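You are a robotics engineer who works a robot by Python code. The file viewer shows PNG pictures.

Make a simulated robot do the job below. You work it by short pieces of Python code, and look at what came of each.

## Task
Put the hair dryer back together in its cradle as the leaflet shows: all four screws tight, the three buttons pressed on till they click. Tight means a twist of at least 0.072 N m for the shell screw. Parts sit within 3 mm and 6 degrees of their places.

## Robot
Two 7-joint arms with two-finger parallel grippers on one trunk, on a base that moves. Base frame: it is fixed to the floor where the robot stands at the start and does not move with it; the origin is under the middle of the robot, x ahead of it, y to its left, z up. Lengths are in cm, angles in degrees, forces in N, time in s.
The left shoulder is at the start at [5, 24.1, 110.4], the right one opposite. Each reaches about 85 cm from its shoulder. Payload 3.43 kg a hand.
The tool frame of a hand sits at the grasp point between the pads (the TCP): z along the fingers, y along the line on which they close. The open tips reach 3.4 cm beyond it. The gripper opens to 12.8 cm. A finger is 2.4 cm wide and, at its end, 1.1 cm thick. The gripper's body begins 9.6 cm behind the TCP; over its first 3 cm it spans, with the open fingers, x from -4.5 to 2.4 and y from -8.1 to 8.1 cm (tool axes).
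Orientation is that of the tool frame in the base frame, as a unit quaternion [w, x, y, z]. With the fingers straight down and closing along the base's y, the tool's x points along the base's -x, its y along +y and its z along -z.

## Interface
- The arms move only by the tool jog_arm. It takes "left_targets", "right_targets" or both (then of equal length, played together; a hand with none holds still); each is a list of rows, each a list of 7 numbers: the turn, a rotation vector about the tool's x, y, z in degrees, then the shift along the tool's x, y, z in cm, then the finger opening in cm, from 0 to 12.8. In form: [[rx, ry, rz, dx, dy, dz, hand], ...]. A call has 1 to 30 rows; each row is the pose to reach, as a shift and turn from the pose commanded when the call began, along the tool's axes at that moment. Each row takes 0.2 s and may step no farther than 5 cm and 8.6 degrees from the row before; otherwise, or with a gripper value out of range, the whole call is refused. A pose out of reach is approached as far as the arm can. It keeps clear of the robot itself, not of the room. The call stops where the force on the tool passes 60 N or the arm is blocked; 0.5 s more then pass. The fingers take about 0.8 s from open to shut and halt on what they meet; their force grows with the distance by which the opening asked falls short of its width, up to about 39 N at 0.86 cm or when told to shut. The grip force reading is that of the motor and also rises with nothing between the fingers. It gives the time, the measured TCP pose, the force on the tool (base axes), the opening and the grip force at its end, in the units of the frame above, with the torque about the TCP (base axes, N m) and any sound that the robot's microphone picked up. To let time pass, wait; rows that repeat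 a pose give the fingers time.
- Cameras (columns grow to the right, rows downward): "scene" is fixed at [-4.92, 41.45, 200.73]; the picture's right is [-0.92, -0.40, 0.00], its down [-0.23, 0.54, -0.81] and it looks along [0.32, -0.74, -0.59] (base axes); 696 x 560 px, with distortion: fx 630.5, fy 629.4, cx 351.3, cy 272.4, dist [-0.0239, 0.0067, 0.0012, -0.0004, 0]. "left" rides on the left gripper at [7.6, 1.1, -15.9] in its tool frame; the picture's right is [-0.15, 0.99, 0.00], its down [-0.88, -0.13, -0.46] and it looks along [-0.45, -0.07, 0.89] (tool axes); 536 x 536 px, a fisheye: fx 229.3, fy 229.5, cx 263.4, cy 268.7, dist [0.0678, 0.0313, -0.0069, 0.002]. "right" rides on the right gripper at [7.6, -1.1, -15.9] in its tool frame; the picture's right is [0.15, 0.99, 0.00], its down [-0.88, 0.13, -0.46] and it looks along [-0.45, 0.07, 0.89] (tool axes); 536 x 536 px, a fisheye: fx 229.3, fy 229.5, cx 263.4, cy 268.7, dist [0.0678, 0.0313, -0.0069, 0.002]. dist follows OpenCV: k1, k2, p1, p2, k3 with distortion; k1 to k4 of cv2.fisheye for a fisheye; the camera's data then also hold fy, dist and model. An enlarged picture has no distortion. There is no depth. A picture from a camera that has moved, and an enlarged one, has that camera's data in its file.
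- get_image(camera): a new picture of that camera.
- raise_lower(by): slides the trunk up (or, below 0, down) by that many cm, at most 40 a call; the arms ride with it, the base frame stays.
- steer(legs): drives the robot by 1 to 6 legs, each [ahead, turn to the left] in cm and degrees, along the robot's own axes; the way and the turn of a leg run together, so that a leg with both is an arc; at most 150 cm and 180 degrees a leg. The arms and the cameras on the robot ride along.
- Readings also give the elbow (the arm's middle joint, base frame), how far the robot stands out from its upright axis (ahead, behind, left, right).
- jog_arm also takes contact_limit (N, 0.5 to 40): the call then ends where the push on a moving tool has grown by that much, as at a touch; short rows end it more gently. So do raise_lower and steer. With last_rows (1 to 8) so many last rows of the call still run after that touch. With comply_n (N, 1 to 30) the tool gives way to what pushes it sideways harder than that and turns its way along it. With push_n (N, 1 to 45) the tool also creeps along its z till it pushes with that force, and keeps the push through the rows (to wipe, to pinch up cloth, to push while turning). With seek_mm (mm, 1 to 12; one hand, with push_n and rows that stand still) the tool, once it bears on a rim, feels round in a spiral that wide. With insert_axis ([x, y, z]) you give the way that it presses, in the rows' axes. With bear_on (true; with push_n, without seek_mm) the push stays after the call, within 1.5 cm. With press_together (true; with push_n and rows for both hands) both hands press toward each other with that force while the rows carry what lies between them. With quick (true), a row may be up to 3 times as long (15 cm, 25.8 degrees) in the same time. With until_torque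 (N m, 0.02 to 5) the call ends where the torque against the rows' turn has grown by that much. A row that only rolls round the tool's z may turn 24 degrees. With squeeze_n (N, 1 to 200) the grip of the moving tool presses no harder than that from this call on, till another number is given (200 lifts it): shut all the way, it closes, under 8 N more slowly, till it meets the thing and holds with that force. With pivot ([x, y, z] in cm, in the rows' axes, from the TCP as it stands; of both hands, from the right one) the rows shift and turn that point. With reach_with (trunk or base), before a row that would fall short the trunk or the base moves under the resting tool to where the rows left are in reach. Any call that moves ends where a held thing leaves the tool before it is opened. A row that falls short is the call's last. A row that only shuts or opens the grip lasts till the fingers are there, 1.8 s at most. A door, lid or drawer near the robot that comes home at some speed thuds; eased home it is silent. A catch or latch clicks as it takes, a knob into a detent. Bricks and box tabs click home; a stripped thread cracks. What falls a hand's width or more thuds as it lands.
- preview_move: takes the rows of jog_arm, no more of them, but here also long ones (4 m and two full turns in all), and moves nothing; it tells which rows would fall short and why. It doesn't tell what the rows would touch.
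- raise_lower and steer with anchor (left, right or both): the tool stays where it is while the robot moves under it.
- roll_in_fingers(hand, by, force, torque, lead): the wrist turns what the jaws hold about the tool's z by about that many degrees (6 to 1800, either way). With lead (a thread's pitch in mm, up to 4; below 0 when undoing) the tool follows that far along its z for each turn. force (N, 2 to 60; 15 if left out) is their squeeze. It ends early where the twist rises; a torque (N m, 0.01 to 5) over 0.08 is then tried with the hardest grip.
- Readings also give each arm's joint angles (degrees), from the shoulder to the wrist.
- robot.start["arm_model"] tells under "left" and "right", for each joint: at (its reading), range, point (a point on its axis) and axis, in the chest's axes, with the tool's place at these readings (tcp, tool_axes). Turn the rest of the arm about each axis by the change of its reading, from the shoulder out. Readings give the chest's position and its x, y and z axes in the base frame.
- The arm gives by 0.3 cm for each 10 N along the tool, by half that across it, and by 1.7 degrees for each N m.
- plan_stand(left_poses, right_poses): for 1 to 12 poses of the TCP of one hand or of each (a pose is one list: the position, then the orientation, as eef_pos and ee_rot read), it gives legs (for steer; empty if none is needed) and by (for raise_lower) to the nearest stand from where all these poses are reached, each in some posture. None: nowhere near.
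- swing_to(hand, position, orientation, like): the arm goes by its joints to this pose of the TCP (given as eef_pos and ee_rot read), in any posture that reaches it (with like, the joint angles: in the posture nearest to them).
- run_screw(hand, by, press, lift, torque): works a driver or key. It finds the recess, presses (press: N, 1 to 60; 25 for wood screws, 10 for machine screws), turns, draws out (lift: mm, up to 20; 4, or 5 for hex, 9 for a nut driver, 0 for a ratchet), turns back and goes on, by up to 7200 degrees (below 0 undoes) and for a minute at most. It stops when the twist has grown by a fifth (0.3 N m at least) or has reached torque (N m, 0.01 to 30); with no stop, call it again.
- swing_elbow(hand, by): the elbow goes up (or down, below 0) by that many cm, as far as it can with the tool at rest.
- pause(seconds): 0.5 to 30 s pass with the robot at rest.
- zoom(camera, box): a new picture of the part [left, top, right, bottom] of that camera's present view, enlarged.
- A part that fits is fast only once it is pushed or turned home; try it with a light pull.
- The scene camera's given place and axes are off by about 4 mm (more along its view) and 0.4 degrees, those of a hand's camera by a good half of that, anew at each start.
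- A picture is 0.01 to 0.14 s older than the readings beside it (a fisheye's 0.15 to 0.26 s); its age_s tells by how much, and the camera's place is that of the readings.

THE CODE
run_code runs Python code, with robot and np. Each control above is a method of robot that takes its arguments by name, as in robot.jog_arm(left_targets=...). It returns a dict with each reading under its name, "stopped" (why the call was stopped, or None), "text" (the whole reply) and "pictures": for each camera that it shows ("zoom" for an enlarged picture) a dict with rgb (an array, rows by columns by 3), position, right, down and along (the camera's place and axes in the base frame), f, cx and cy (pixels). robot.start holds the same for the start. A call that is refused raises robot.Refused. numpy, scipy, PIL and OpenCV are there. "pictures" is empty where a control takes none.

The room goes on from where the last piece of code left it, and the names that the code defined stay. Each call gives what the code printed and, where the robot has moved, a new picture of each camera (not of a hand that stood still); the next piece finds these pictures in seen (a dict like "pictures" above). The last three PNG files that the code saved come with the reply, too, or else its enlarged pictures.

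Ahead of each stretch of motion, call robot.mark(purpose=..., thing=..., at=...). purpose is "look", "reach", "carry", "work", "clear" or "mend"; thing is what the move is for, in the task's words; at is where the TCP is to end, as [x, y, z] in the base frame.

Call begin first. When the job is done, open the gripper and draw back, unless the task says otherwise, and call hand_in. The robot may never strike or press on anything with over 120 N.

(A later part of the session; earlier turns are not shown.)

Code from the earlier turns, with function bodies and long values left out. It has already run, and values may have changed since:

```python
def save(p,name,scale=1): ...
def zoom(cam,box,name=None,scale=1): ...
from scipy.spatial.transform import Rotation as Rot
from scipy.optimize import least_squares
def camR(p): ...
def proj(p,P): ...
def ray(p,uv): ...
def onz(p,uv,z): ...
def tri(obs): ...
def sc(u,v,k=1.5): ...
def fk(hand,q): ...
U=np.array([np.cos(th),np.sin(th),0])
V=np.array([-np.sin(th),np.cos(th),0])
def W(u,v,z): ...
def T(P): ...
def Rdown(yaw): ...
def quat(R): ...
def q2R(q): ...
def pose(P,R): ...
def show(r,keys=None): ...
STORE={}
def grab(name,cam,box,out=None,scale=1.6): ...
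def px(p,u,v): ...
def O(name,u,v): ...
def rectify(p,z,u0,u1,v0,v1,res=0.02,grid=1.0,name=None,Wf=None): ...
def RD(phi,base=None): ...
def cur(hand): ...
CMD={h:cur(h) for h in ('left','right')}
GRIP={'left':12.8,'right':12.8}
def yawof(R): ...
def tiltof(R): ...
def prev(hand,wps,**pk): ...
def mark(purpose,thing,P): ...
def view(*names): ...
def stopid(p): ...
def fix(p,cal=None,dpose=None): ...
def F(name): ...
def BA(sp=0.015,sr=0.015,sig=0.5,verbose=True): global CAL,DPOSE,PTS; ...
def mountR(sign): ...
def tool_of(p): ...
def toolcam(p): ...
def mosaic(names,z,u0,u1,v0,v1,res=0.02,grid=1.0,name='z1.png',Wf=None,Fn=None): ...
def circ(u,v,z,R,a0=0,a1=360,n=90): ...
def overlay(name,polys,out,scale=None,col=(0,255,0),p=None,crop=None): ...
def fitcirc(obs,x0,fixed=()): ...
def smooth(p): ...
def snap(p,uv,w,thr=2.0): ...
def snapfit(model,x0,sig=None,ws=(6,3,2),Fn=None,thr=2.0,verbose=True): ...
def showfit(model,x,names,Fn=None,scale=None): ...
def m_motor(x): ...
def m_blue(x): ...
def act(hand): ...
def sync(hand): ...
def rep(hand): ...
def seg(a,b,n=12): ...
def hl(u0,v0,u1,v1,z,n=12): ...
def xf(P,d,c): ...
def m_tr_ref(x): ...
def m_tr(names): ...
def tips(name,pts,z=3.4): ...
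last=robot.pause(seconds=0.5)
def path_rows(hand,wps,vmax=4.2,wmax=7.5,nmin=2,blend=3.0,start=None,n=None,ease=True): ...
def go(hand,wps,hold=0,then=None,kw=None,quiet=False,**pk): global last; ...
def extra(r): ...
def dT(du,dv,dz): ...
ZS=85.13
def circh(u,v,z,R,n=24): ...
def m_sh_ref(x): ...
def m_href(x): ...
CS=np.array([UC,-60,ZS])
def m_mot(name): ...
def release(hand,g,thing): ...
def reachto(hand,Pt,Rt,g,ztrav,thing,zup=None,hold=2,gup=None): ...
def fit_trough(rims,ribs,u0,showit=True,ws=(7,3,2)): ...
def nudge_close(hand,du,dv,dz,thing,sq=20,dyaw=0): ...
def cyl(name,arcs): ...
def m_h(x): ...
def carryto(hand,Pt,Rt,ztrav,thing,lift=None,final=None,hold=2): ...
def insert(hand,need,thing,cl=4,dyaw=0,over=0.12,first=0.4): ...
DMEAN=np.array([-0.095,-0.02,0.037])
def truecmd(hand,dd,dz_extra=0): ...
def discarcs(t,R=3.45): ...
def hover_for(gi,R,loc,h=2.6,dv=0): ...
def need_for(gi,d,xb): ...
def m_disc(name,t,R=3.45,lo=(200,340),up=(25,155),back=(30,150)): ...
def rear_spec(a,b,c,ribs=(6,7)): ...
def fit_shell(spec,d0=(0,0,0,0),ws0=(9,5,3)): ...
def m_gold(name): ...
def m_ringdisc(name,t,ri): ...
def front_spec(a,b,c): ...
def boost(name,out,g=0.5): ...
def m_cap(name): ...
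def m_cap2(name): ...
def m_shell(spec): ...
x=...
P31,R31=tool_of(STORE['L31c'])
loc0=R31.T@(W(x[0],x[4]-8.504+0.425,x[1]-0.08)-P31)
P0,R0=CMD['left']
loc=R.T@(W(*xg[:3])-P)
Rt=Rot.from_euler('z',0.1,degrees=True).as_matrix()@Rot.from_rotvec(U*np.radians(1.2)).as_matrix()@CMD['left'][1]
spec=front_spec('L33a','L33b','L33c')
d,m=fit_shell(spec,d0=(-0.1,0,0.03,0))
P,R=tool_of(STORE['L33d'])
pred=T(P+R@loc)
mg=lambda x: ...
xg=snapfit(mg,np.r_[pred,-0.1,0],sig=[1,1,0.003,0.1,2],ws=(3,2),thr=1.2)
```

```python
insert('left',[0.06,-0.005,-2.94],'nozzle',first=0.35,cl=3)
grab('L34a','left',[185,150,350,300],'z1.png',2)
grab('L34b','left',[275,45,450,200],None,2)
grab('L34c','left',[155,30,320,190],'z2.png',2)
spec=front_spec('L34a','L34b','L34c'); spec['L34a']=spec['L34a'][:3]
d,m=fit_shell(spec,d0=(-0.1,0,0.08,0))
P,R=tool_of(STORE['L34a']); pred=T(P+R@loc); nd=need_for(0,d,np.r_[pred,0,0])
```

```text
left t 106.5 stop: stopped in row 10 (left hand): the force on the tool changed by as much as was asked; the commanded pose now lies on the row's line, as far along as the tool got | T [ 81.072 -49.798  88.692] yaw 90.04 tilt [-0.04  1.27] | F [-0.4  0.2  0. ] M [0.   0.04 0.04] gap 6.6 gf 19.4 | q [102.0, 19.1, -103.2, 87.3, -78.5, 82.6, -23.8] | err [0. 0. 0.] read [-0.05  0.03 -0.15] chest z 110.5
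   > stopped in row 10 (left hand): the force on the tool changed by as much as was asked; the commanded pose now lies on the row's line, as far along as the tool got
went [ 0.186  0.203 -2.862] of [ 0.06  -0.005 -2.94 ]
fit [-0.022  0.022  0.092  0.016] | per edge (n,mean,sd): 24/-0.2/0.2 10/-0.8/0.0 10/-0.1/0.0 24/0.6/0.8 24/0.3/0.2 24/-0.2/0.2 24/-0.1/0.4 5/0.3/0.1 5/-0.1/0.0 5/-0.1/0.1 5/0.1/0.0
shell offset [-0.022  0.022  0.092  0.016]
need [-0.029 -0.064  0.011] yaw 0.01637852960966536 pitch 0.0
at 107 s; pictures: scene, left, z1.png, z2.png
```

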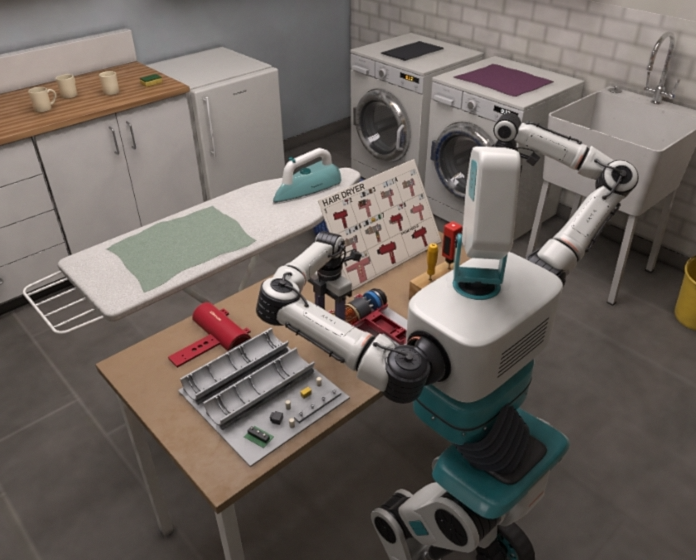

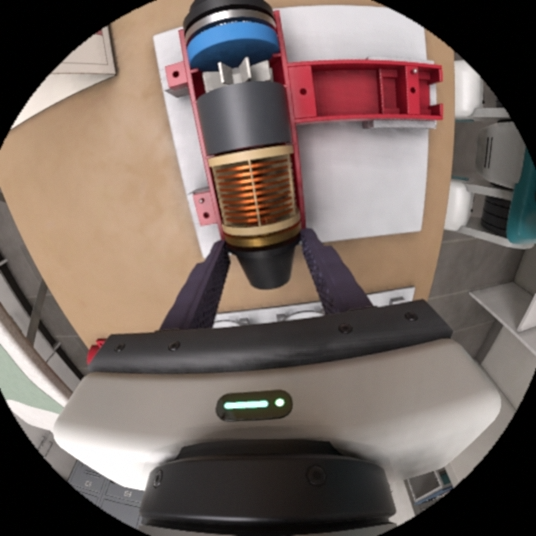

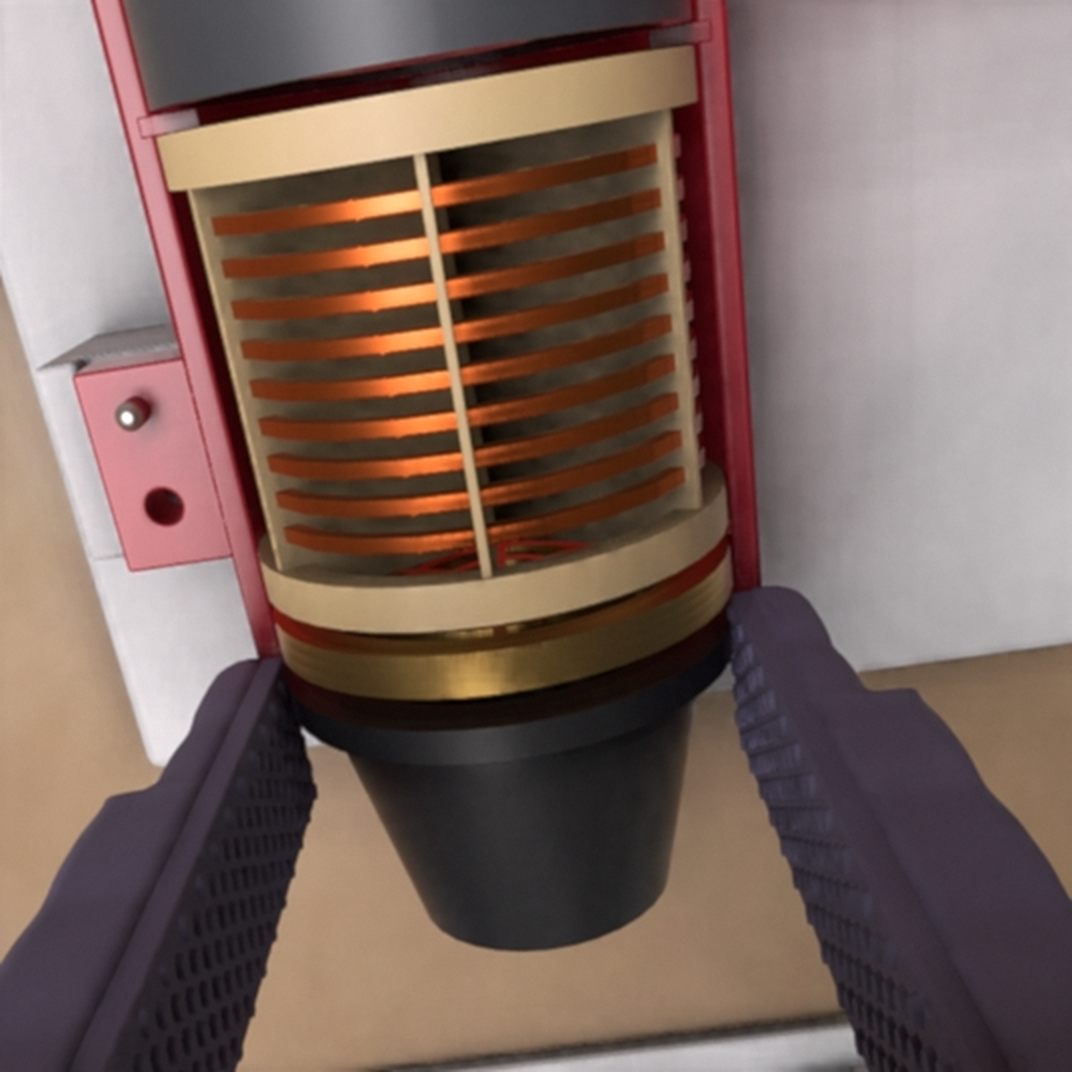

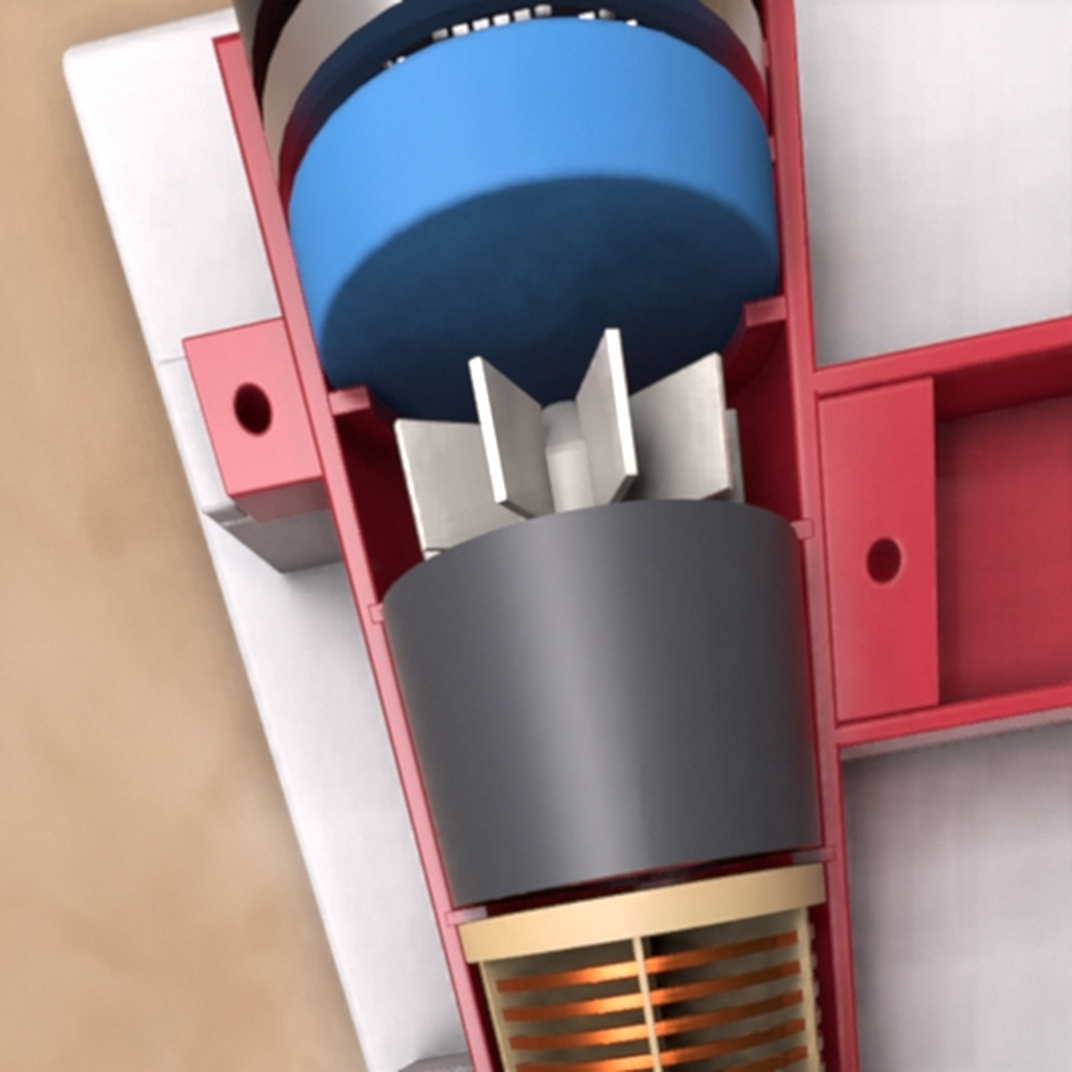

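```python
DS={'L1':(0,0,0,0),'L5':(-0.1,0.005,0.011,-0.055),'L6':(-0.016,0.016,0.112,0.017),'L10':(-0.149,-0.117,-0.07,-0.01),'L11':(-0.113,0.009,0.096,-0.064),'L14':(0.028,0.04,-0.011,-0.045),'L15':(-0.045,-0.107,0.107,0.021),
'L19':(-0.217,-0.101,-0.029,-0.192),'L20':(-0.204,-0.064,0.103,-0.081),'L23':(-0.095,0.076,0.04,-0.05),'L28':(-0.047,-0.016,0.032,0.046),'L33':(-0.095,-0.145,0.008,-0.008),'L34':(-0.022,0.022,0.092,0.016)}
import re
def shiftcam(p,d,c):
    q=dict(p); Rz=Rot.from_euler('z',-d[3],degrees=True).as_matrix(); cw=W(*c)
    q['position']=cw+Rz@(p['position']-cw-dT(*d[:3]))
    for k in ('right','down','along'): q[k]=Rz@p[k]
    return q
def FS(name):
    k=re.match(r'[LRS]\d+',name).group(0)
    return shiftcam(F(name),DS.get(k,(0,0,0,0)),CS)
def triS(obs,Fn=None):
    X,res=tri([((Fn or FS)(n),px(STORE[n],u,v)) for n,u,v in obs]); return T(X),res.round(2)
print('lowwall top -v',triS([('L5b',487,325),('L10b',468,425),('L19b',497,350),('L1han',418,591)]))
print('lowwall top +v',triS([('L5b',474,508),('L10b',453,636),('L14b',421,575),('L1han',674,548)]))
print('lowwall base +v',triS([('L5b',457,505),('L10b',438,634),('L14b',403,563)]))
print('cap block +v top inner',triS([('L5b',551,466),('L10b',534,593),('L19b',565,567),('L14b',491,538),('L1han',619,429)]))
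print('cap block -v top inner',triS([('L5b',566,334),('L10b',551,444),('L19b',585,380),('L1han',437,461)]))
print('sock block +v top inner',triS([('L5b',713,443),('L10b',700,564),('L19b',747,534),('L14b',642,519),('L1han',577,156)]))
print('endwall +v top inner',triS([('L5b',775,434),('L10b',767,544),('L19b',826,485),('L14b',697,523),('L1han',536,119)]))
print('endwall +v bottom inner(back)',triS([('L5b',706,421),('L10b',691,546),('L19b',737,514),('L14b',635,498)]))
print('pin1 top',triS([('L5b',650,333),('L10b',639,425),('L19b',689,318),('L14b',580,446),('L1han',402,408)]))
print('pin2 top',triS([('L5a',327,761),('L6a',290,858),('L19a',177,441),('L1bar',863,960)]))
_=mosaic(['L1han'],ZS,62,78,-66,-58,res=0.0125,grid=0.5,name='z1.png',Fn=FS)
```

```text
lowwall top -v (array([ 69.022, -64.011,  84.024]), array([0.09, 0.06, 0.04, 0.06]))
lowwall top +v (array([ 68.966, -60.083,  83.988]), array([0.03, 0.04, 0.04, 0.02]))
lowwall base +v (array([ 68.973, -59.984,  83.157]), array([0.08, 0.04, 0.04]))
cap block +v top inner (array([ 67.255, -60.675,  83.745]), array([0.01, 0.02, 0.02, 0.04, 0.04]))
cap block -v top inner (array([ 67.291, -63.446,  83.809]), array([0.01, 0.02, 0.  , 0.04]))
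sock block +v top inner (array([ 63.825, -60.687,  83.754]), array([0.01, 0.03, 0.  , 0.01, 0.03]))
endwall +v top inner (array([ 63.457, -61.079,  85.035]), array([0.01, 0.02, 0.01, 0.03, 0.01]))
endwall +v bottom inner(back) (array([ 63.826, -61.075,  83.384]), array([0.02, 0.02, 0.01, 0.01]))
pin1 top (array([ 66.641, -63.585,  85.584]), array([0.01, 0.01, 0.01, 0.01, 0.  ]))
pin2 top (array([ 85.683, -54.654,  85.599]), array([0.03, 0.01, 0.02, 0.02]))
at 107 s; pictures: z1.png
```

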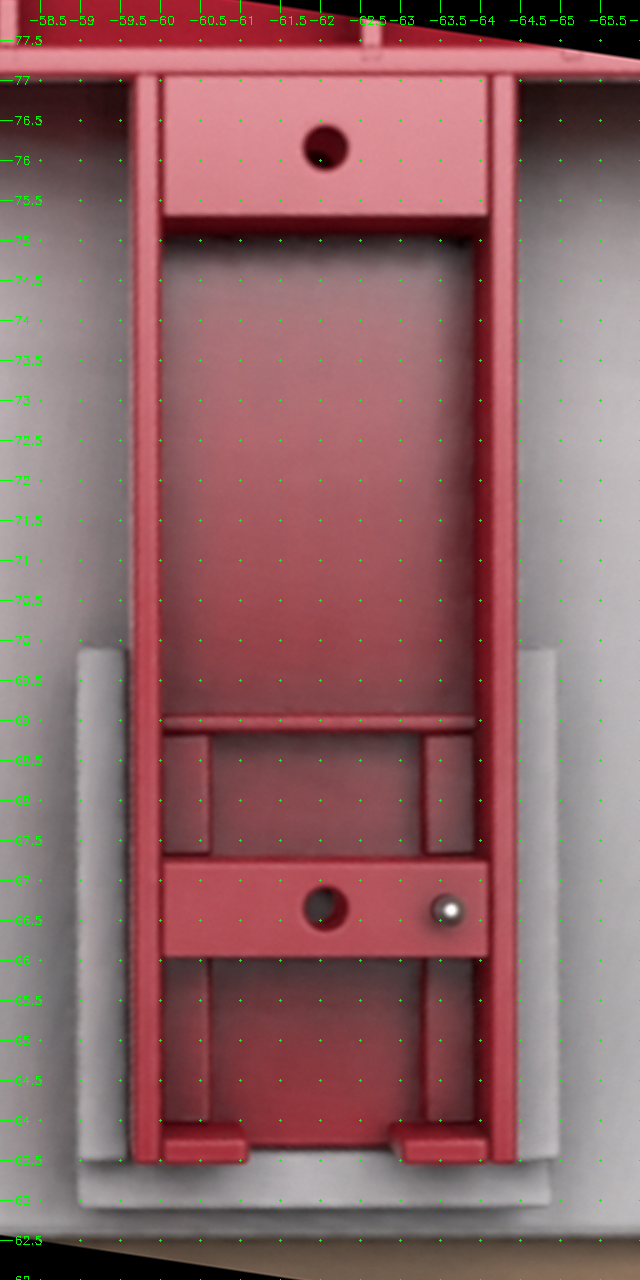

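```python
DTR={'L3':((-0.01,0.04,-0.044,-0.134),(77.4,-20,84.7)),'L12':((-0.025,-0.06,-0.012,-0.015),(77.4,-31.7,84.7)),'L16':((-0.03,0.04,-0.01,-0.07),(77.4,-13,84.7)),'L7':((-0.055,0,0.03,-0.14),(88.4,-23,84.7)),
     'L2':((0.015,0.16,-0.1,0.148),(77.4,-20,84.7)),'L1':((0.06,0.16,-0.1,0),(77.4,-20,84.7)),'S0':((0.06,0.16,-0.1,0),(77.4,-20,84.7))}
def FT(name):
    k=re.match(r'[LRS]\d+',name).group(0)
    if k not in DTR: return F(name)
    return shiftcam(F(name),DTR[k][0],np.array(DTR[k][1]))
view('L3sm1','L3sm2','L12sm')
for nm,o in dict(
 sock_t1=[('L16pcb',416,19),('L2sm2',421,504),('S0sm',544,453)],
 sock_t2=[('L16pcb',503,205),('L2sm2',502,632),('S0sm',503,530),('L1sm2',448,622)],
 sock_t3=[('L16pcb',358,317),('L2sm2',390,712),('S0sm',421,514),('L1sm2',471,698)],
 sock_t4=[('L16pcb',270,143),('L2sm2',309,592),('S0sm',464,437),('L1sm2',368,776)],
 nose_t1=[('L16pcb',235,208),('L2sm2',286,633),('S0sm',431,446),('L1sm2',386,787)],
 nose_t2=[('L16pcb',297,325),('L2sm2',342,715),('S0sm',403,494),('L1sm2',458,736)],
 sock_b4=[('L16pcb',225,160),('L2sm2',282,572),('L1sm2',313,784)],
 pcb1=[('L16pcb',565,446),('L1sm2',551,514),('S0sm',449,706)],
 pcb2=[('L16pcb',599,701),('L1sm2',737,431),('S0sm',339,824)],
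 pcb3=[('L16pcb',219,846),('S0sm',129,708)],
 pcb4=[('L16pcb',159,614),('L1sm2',543,784),('S0sm',240,592)],
 sw1=[('L16pcb',605,548),('L1sm2',662,486),('S0sm',402,705)],
 sw2=[('L16pcb',618,649),('L1sm2',732,453),('S0sm',359,742)],
 sw3=[('L16pcb',246,792),('L1sm2',715,713),('S0sm',169,638)],
 sw4=[('L16pcb',221,697),('L1sm2',647,742),('S0sm',212,597)],
 st1=[('L16pcb',573,628),('L1sm2',721,501),('S0sm',347,686)],
 st2=[('L16pcb',437,681),('L1sm2',714,594),('S0sm',281,649)],
 st3=[('L16pcb',305,734),('L1sm2',708,685),('S0sm',215,614)],
 cap1=[('L2sm1',353,760),('L1sm1',446,743),('S0sm',846,211)],
 cap2=[('L2sm1',350,948),('L1sm1',580,730),('S0sm',761,257)],
 cap3=[('L2sm1',263,960),('L1sm1',567,816),('S0sm',728,224)],
 cap4=[('L2sm1',263,771),('L1sm1',436,832),('S0sm',810,178)]).items():
    print(nm,*triS(o,FT))
```

```text
sock_t1 [ 66.995 -22.169  82.62 ] [0.05 0.02 0.06]
sock_t2 [ 65.763 -20.058  82.655] [0.05 0.03 0.05 0.03]
sock_t3 [ 67.467 -19.021  82.583] [0.03 0.03 0.04 0.04]
sock_t4 [ 68.705 -21.124  82.587] [0.03 0.04 0.07 0.03]
nose_t1 [ 69.059 -20.488  82.45 ] [0.03 0.02 0.03 0.02]
nose_t2 [ 68.236 -19.072  82.557] [0.06 0.01 0.05 0.05]
sock_b4 [ 68.703 -21.09   80.789] [0.02 0.03 0.01]
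pcb1 [ 63.767 -16.873  80.974] [0.04 0.02 0.03]
pcb2 [ 62.785 -13.063  81.032] [0.04 0.02 0.05]
pcb3 [ 68.636 -11.533  81.008] [0.03 0.03]
pcb4 [ 69.617 -15.342  81.003] [0.03 0.04 0.03]
sw1 [ 63.688 -15.562  82.224] [0.02 0.08 0.08]
sw2 [ 63.359 -14.181  82.338] [0.06 0.02 0.05]
sw3 [ 68.654 -12.795  82.346] [0.05 0.01 0.04]
sw4 [ 69.031 -14.234  82.279] [0.04 0.03 0.04]
st1 [ 64.35  -14.68   82.938] [0.04 0.02 0.03]
st2 [ 66.189 -14.213  82.949] [0.04 0.04 0.03]
st3 [ 68.038 -13.715  82.944] [0.04 0.02 0.02]
cap1 [ 68.162 -32.281  82.459] [0.04 0.03 0.02]
cap2 [ 68.312 -29.776  82.559] [0.05 0.04 0.03]
cap3 [ 69.721 -29.834  82.574] [0.06 0.02 0.06]
cap4 [ 69.606 -32.325  82.502] [0.01 0.03 0.03]
at 107 s; pictures: z1.png, z2.png, z3.png
```

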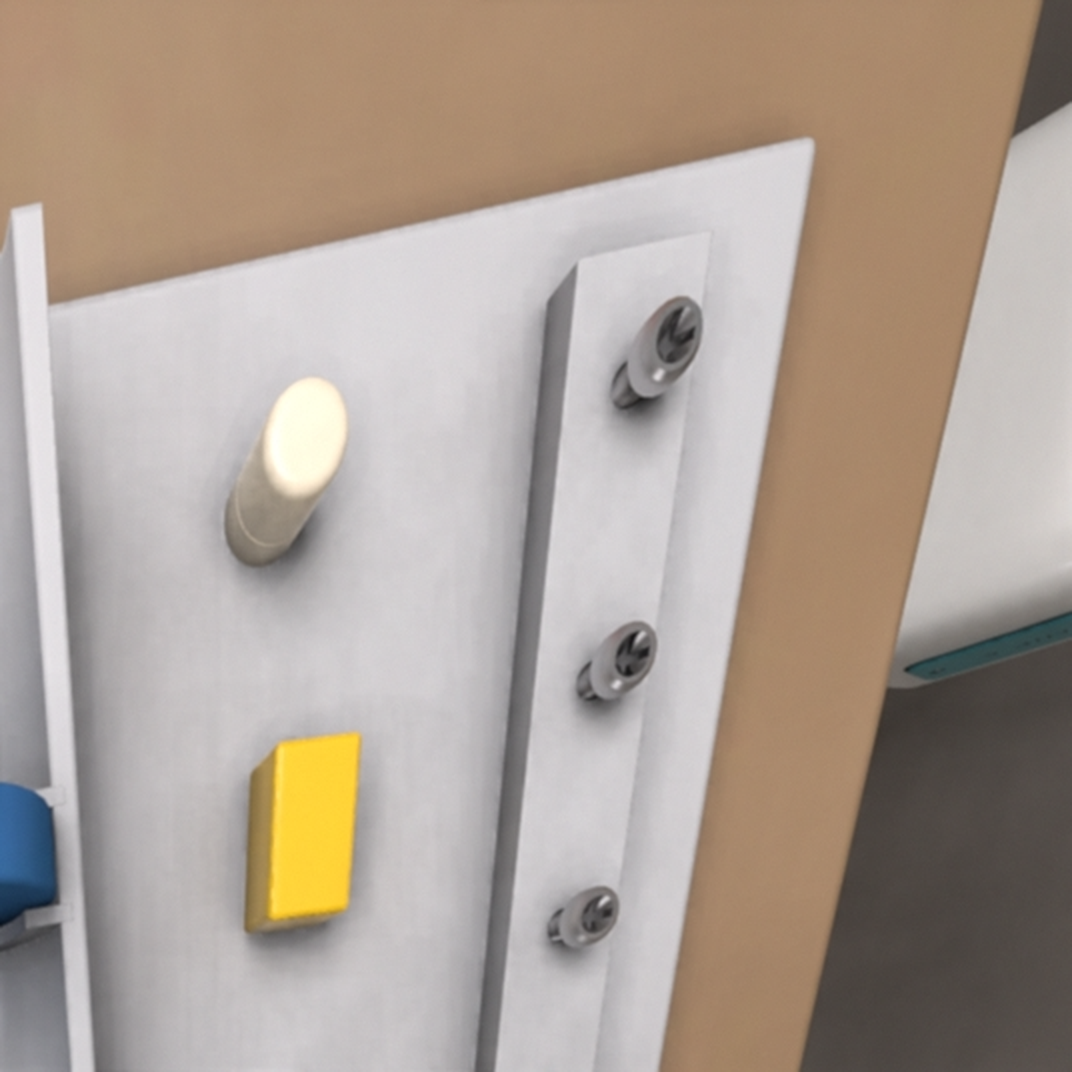

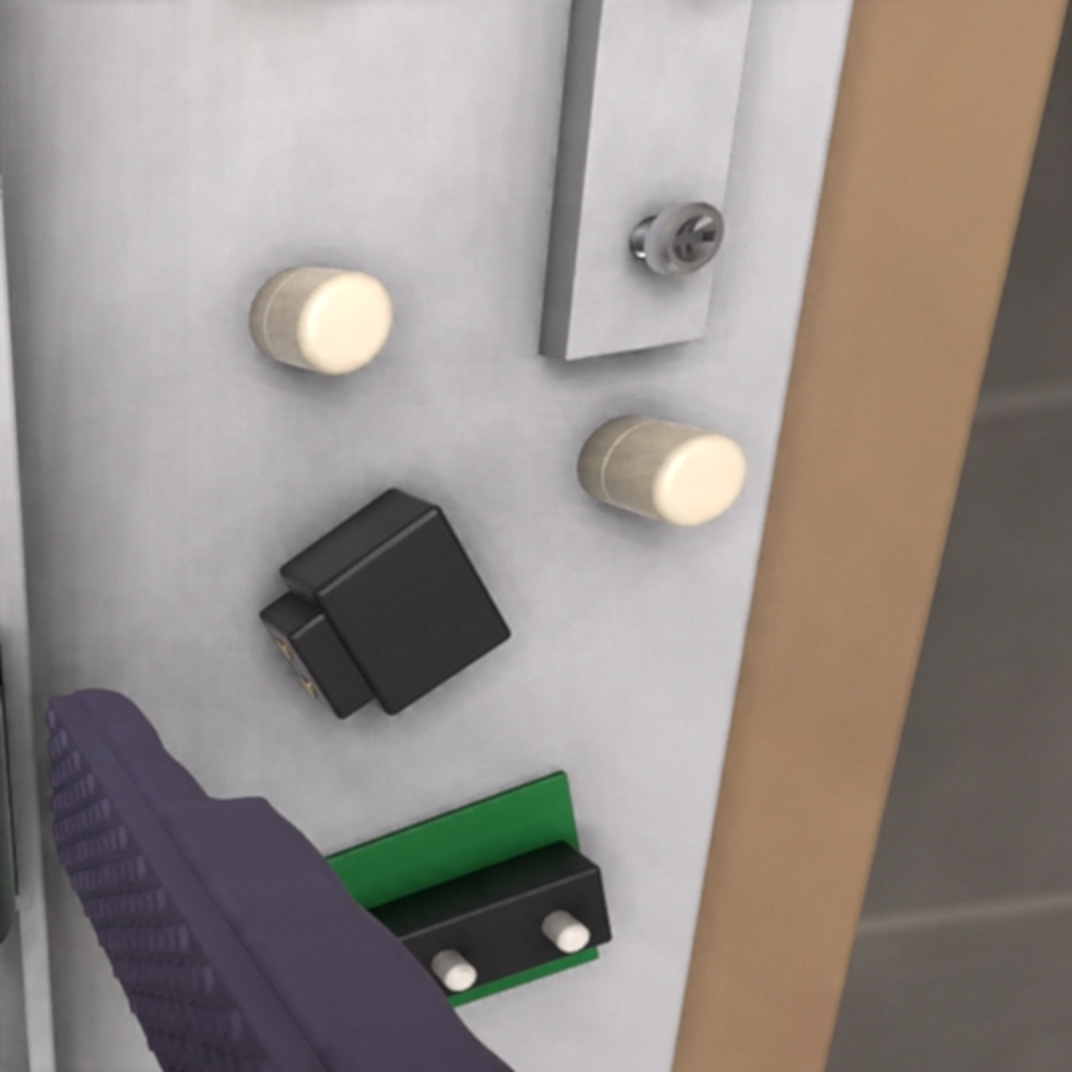

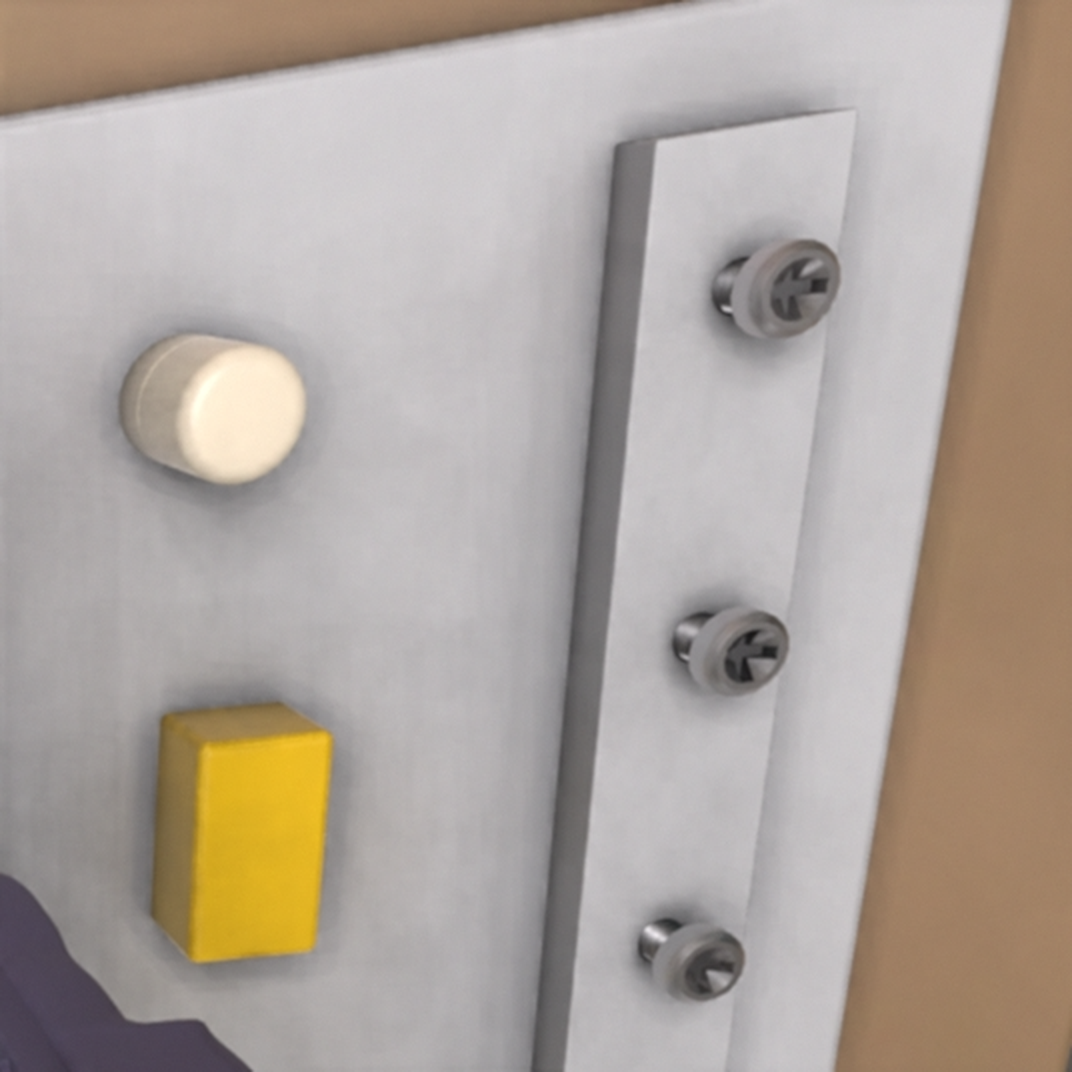

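```python
FC=np.array([-0.18,0.12,0])   # centre of the pads in the camera-derived tool frame
truecmd('left',d[:3]-DMEAN,0)
release('left',7.8,'nozzle')
Rt=RD(31.4); Pt=W(67.23,-20.59,87.0)-Rt@FC
P0,R0=CMD['left']; mark('reach','power socket',Pt+dT(0,0,-1.5))
go('left',[(P0+dT(0,0,5),R0,7.8,3.0),(W(70,-26,93.5),RD(40),3.6),(Pt+dT(0,0,3),Rt,3.6),(Pt,Rt,3.6,2.0)],hold=2,blend=2.5)
grab('L35a','left',[220,195,310,285],'z1.png',2)
grab('L35b','left',[150,120,390,330],'z2.png',2)
grab('S35cr','scene',[305,280,420,375],'z3.png',1.6)
```

```text
left t 110.9 stop: None | T [ 67.047 -20.663  86.956] yaw 31.48 tilt [0.16 0.11] | F [0.1 0.8 1.3] M [ 0.03 -0.01  0.02] gap 3.62 gf 0.1 | q [100.8, 82.7, -101.6, 126.0, -89.6, 88.5, -105.3] | err [-0.09  0.12 -0.04] read [-0.02  0.06  0.03] chest z 110.51
   > left_mean force: [0.41, -0.3, 0.16]
   > right_mean force: [0.03, -0.19, -0.07]
at 111 s; pictures: scene, left, z1.png, z2.png, z3.png
```

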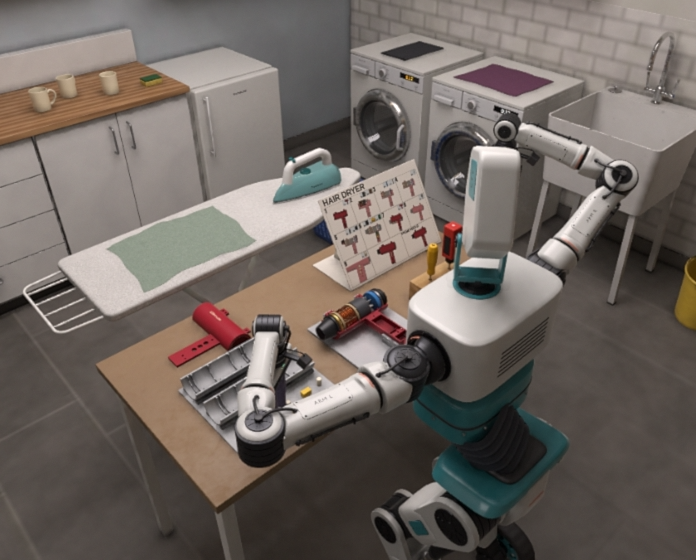

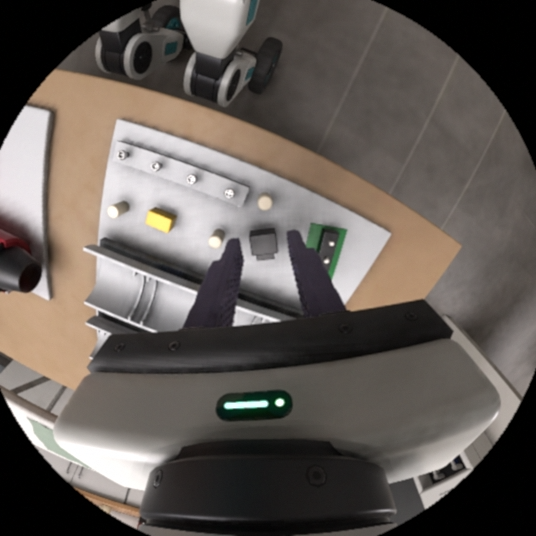

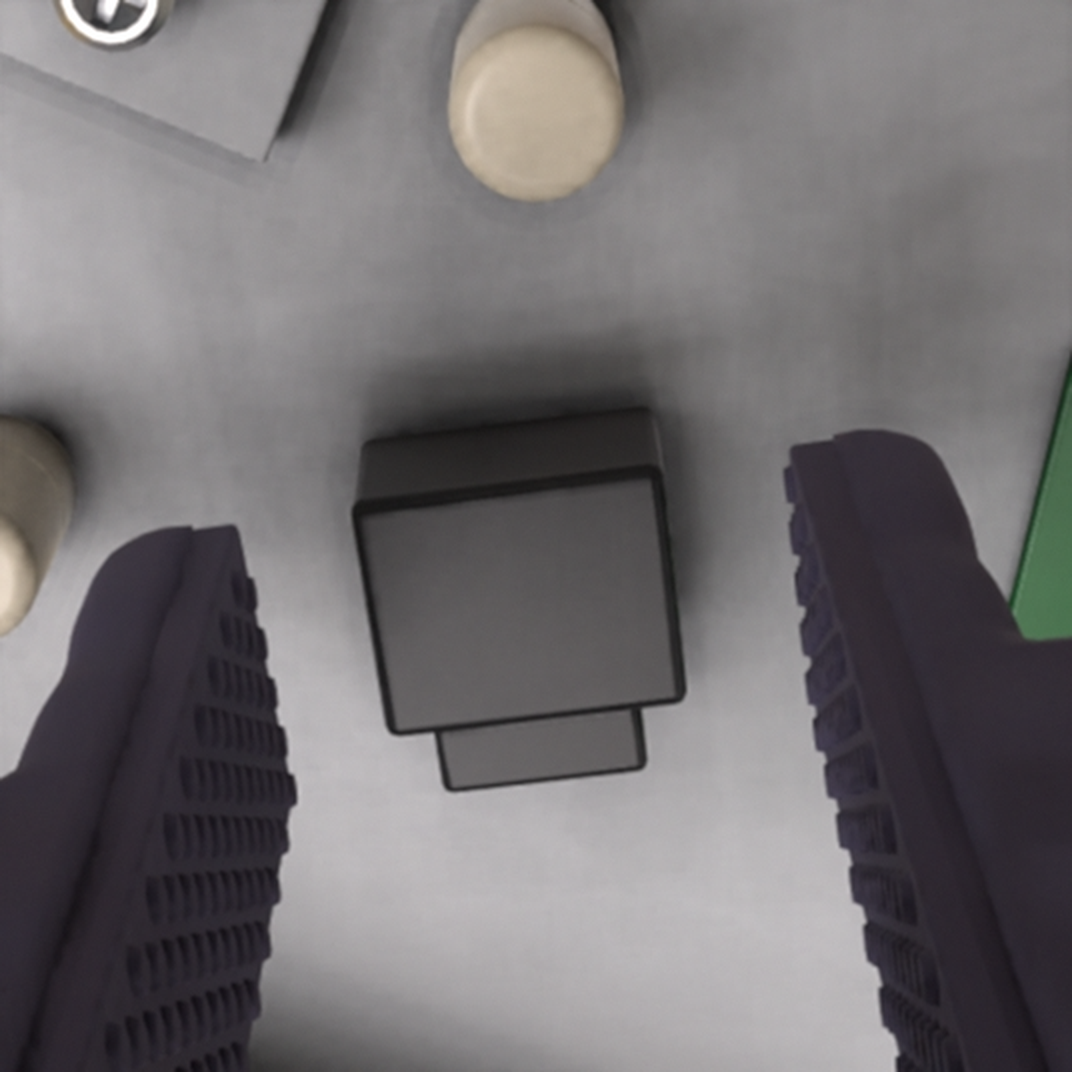

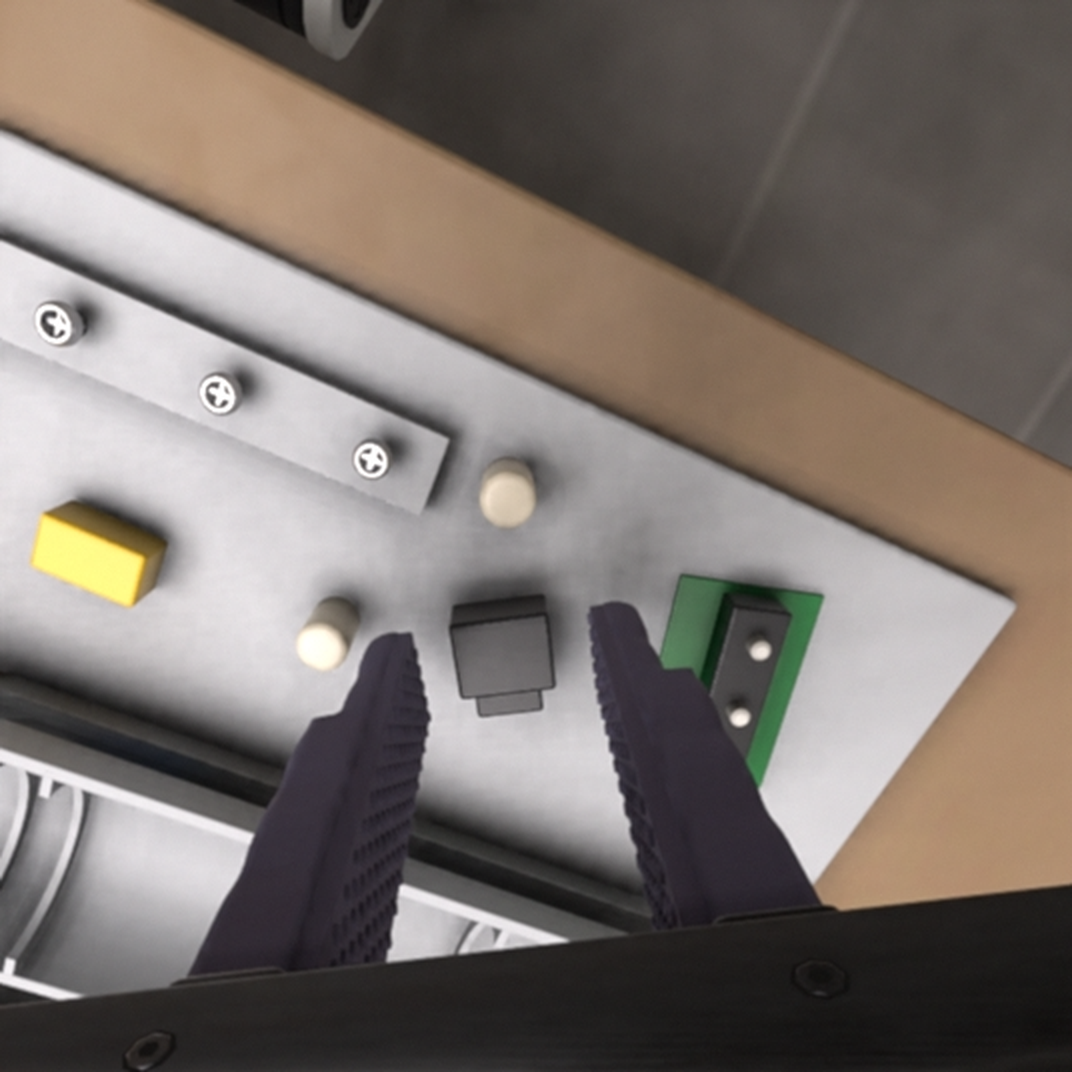

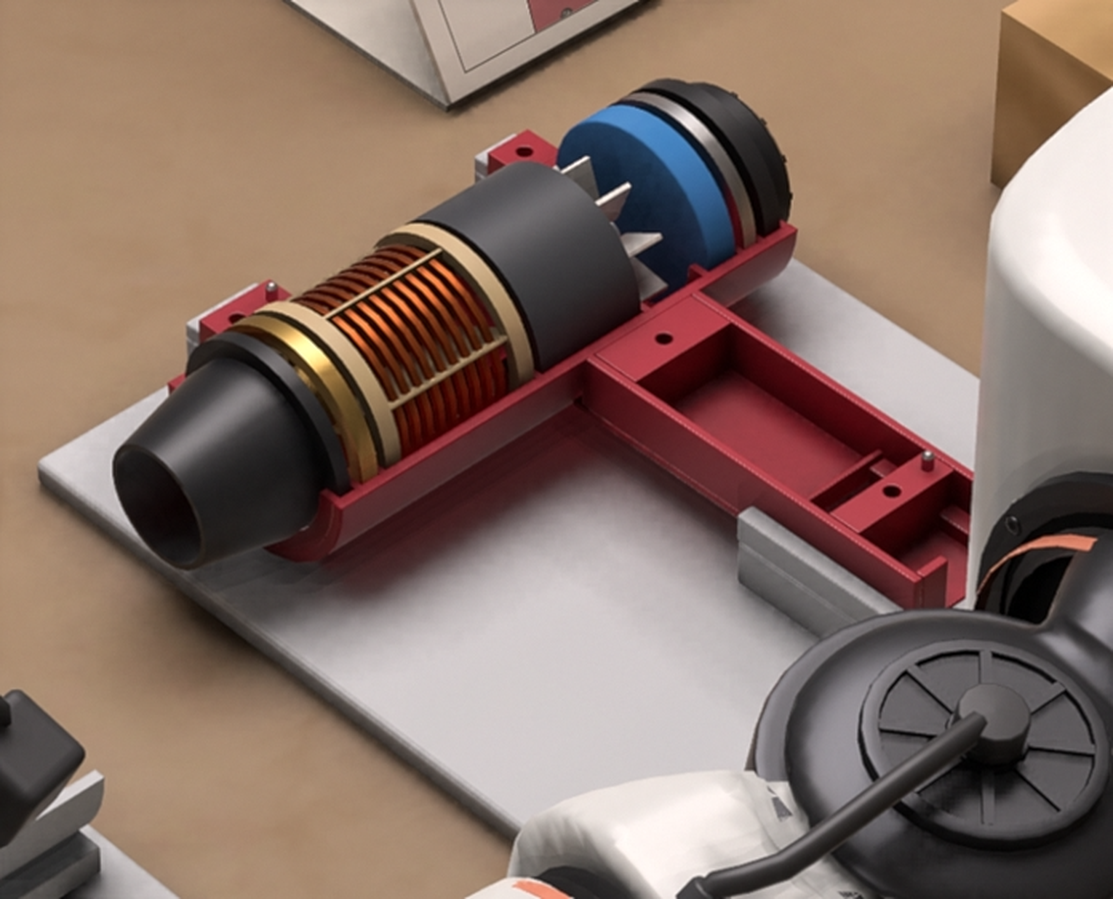

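```python
TP={}
for nm,o in dict(
 sA=[('L2sm1',662,363),('L1sm1',272,506),('L3sm1',679,333),('L12sm',802,286)],
 sB=[('L2sm1',647,678),('L1sm1',477,469),('S0sm',971,293),('L3sm1',636,654),('L12sm',754,655)],
 sC=[('L2sm1',631,952),('L1sm1',681,432),('S0sm',854,370),('L3sm1',599,913),('L12sm',713,968)],
 sD=[('L2sm2',650,238),('L1sm1',887,394),('S0sm',735,451),('L3sm2',699,235)],
 b1=[('L2sm1',275,462),('L1sm1',269,845),('S0sm',924,92),('L3sm1',309,432),('L12sm',248,413)],
 b2=[('L2sm2',322,322),('L1sm1',858,700),('S0sm',595,338),('L3sm2',349,321)],
 b3=[('L2sm2',676,473),('L1sm1',1095,327),('S0sm',636,528),('L3sm2',703,479)],
 st1=[('L16pcb',573,628),('L1sm2',721,501),('S0sm',347,686),('L3sm2',573,934)],
 st2=[('L16pcb',437,681),('L1sm2',714,594),('S0sm',281,649),('L3sm2',461,974)],
 st3=[('L16pcb',305,734),('L1sm2',708,685),('S0sm',215,614)],
 pcb1=[('L16pcb',565,446),('L1sm2',551,514),('S0sm',449,706),('L3sm2',564,772)],
 pcb2=[('L16pcb',599,701),('L1sm2',737,431),('S0sm',339,824),('L3sm2',598,954)],
 barFL=[('L2sm2',680,337),('L1sm1',938,333),('S0sm',716,541),('L3sm2',705,337)],
 barBL=[('L2sm2',546,359),('L1sm1',913,464),('S0sm',660,494),('L3sm2',566,359)]).items():
    TP[nm],res=triS(o,FT); print(nm,TP[nm],res)
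def pnp(obs,pts,c):
    def f(d): return np.concatenate([proj(F(n),xf(W(*pts[k])[None],d,c))[0]-np.array(px(STORE[n],u,v)) for k,n,u,v in obs])
    s=least_squares(f,[0,0,0,0.],loss='soft_l1'); print('pnp',s.x,'res',s.fun.round(1)); return s.x
d35=pnp([('sB','L35b',56,324),('sC','L35b',218,394),('sD','L35b',370,460),('b3','L35b',508,499),('b2','L35b',321,648),('st1','L35b',760,651),('st2','L35b',740,717),('pcb1','L35b',680,575),('pcb2','L35b',823,595),('barFL','L35b',449,438),('barBL','L35b',422,514)],TP,np.array([67,-20.6,82.6]))
tp=tips('L35a',[(236,525),(296,800),(791,447),(812,735)]); print(tp, tp[2,1]-tp[0,1])
print(tips('L12a',[(237,479),(779,403)]),tips('L16a',[(237,479),(779,403)]))
```

```text
sA [ 63.831 -36.159  82.823] [0.03 0.02 0.03 0.01]
sB [ 63.832 -32.537  82.861] [0.02 0.01 0.02 0.03 0.01]
sC [ 63.85  -28.957  82.873] [0.03 0.01 0.02 0.03 0.02]
sD [ 63.837 -25.369  82.863] [0.05 0.02 0.01 0.03]
b1 [ 69.38  -35.829  83.142] [0.02 0.02 0.01 0.01 0.02]
b2 [ 68.585 -25.008  83.125] [0.01 0.02 0.01 0.01]
b3 [ 63.416 -22.125  83.124] [0.02 0.01 0.03 0.03]
st1 [ 64.352 -14.685  82.931] [0.04 0.03 0.02 0.02]
st2 [ 66.19  -14.213  82.947] [0.04 0.04 0.03 0.  ]
st3 [ 68.038 -13.715  82.944] [0.04 0.02 0.02]
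pcb1 [ 63.769 -16.864  80.978] [0.03 0.03 0.04 0.03]
pcb2 [ 62.784 -13.07   81.027] [0.05 0.03 0.05 0.02]
barFL [ 62.883 -23.873  81.746] [0.04 0.03 0.08 0.04]
barBL [ 64.858 -23.848  81.716] [0.03 0.01 0.04 0.02]
pnp [ 0.191  0.159 -0.065  0.003] res [-0.1 -0.3 -0.   0.1  0.3 -0.4 -0.6  0.7  0.4 -0.5  0.1 -0.7 -0.1 -0.4  0.8 -0.1  0.   0.6 -0.1  0.5 -0.4  0.8]
[[ 0.946 -2.059  3.4  ]
 [-1.474 -2.037  3.4  ]
 [ 0.94   2.314  3.4  ]
 [-1.512  2.239  3.4  ]] 4.37274425474649
[[ 0.936 -3.966  3.4  ]
 [ 0.922  4.196  3.4  ]] [[ 0.936 -3.966  3.4  ]
 [ 0.922  4.196  3.4  ]]
at 111 s; pictures: none, as the robot has not moved
```

```python
def frame(u,v,z,yaw):
    a=np.radians(yaw); e1=U*np.cos(a)+V*np.sin(a); e2=-U*np.sin(a)+V*np.cos(a); o=W(u,v,z)
    return lambda x,y,zz=0: o+e1*x+e2*y+np.array([0,0,zz])
def m_sock(name,sides=True):
    def m(x):
        u,v,z,yaw,hl_,hw,nl,nw,h=x; f=frame(u,v,z,yaw); e=0.2
        L=[seg(f(hl_,hw-e),f(hl_,nw+0.1),5),seg(f(hl_,-hw+e),f(hl_,-nw-0.1),5),seg(f(hl_+nl,-nw+e,-0.1),f(hl_+nl,nw-e,-0.1)),
           seg(f(hl_+0.2,nw,-0.1),f(hl_+nl-0.12,nw,-0.1),5),seg(f(hl_+0.2,-nw,-0.1),f(hl_+nl-0.12,-nw,-0.1),5),seg(f(-hl_,-hw+e,-h),f(-hl_,hw-e,-h))]
        if sides: L+=[seg(f(-hl_+e,hw),f(hl_-e,hw)),seg(f(-hl_+e,-hw),f(hl_-e,-hw))]
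        return [(name,P) for P in L]
    return m
ms=m_sock('L35a')
xs=snapfit(ms,[67.23+0.19,-20.59+0.16,82.53,31.4,1.05,1.28,0.65,0.88,1.78],sig=[1,1,.003,5,.1,.1,.1,.1,.01],ws=(10,5,3,2)); showfit(ms,xs,['L35a'])
P,R=tool_of(STORE['L35a']); print(R.T@(W(*xs[:3])-P), xs[3]-yawof(R))
```

```text
fit [ 67.444 -20.419  82.53   30.26    1.046   1.292   0.639   0.894   1.78 ] | per edge (n,mean,sd): 5/-0.2/0.0 5/-0.2/0.0 12/-0.0/0.1 5/-0.2/0.0 5/-0.2/0.1 11/-0.0/0.1 12/0.1/0.2 12/0.1/0.1
[-0.451 -0.     4.428] -1.2207523818502253
at 111 s; pictures: z1.png
```

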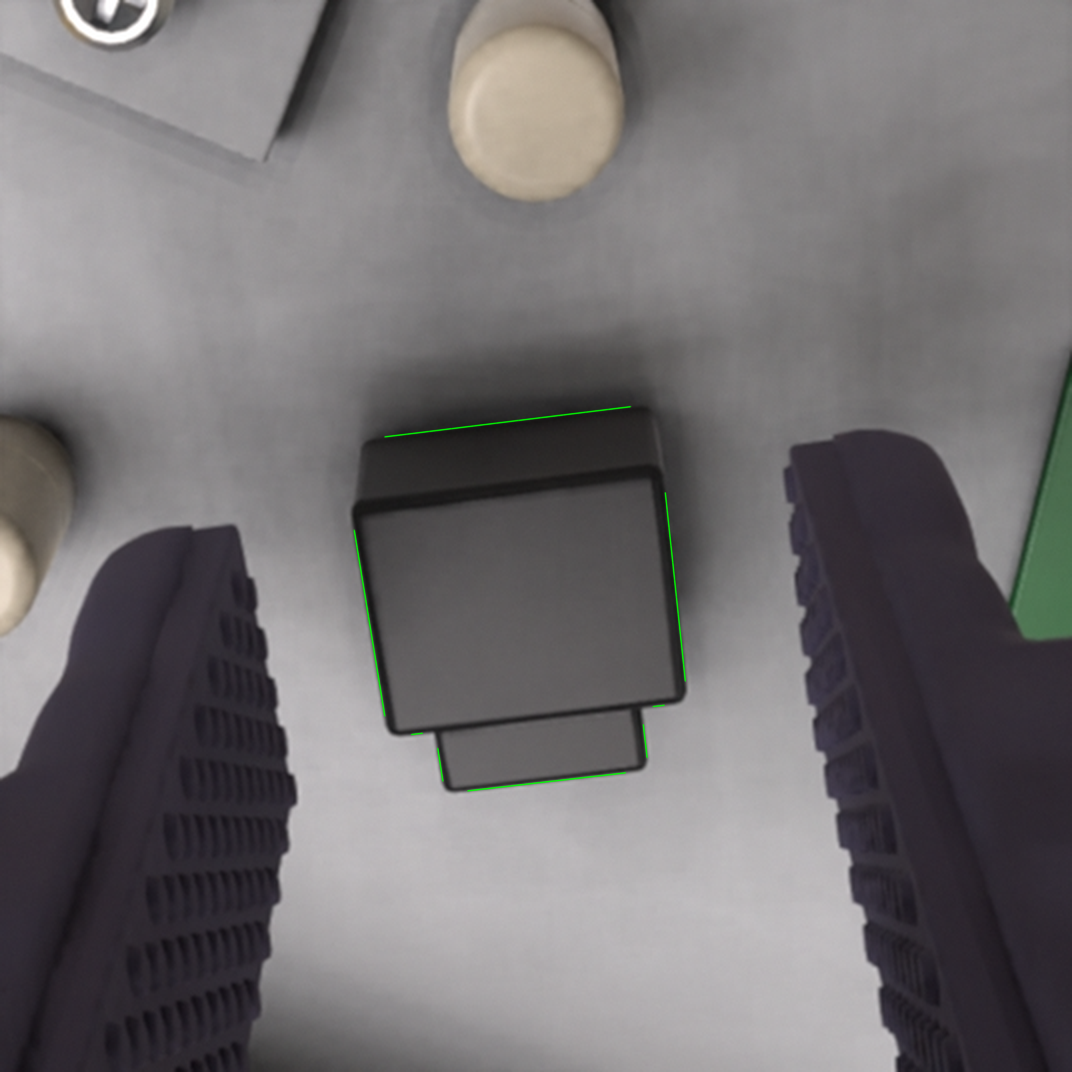

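```python
def tool_nudge_close(hand,obj_loc,want,dyaw,thing,sq=10):
    P,R=sync(hand); obj=P+R@np.array(obj_loc)
    R2=Rot.from_euler('z',dyaw,degrees=True).as_matrix()@R; P2=obj-R2@np.array(want)
    mark('reach',thing,P2)
    mid=P2.copy(); mid[2]=P2[2]+0.5*(P[2]-P2[2])
    go(hand,[(mid,R2,GRIP[hand],0.6),(P2,R2,GRIP[hand],0.6)],hold=1,then=0,blend=1,kw=dict(squeeze_n=sq))
tool_nudge_close('left',[-0.451,0,4.40],[-0.2,0.12,2.85],-1.2,'power socket',sq=10)
grab('L36a','left',[220,195,310,285],'z1.png',2)
grab('L36b','left',[150,120,390,330],'z2.png',2)
```

```text
left t 113.2 stop: None | T [ 67.423 -20.714  85.42 ] yaw 30.35 tilt [0.03 0.11] | F [0.4 0.3 0.8] M [-0.01 -0.01 -0.04] gap 2.53 gf 6.2 | q [98.7, 82.0, -102.6, 125.0, -91.5, 86.1, -106.5] | err [ 0.1  -0.09  0.01] read [ 0.04 -0.03  0.01] chest z 110.51
   > left_mean force: [0.13, -0.31, -0.1]
   > right_mean force: [-0.08, -0.05, 0.13]
at 113 s; pictures: scene, left, z1.png, z2.png
```

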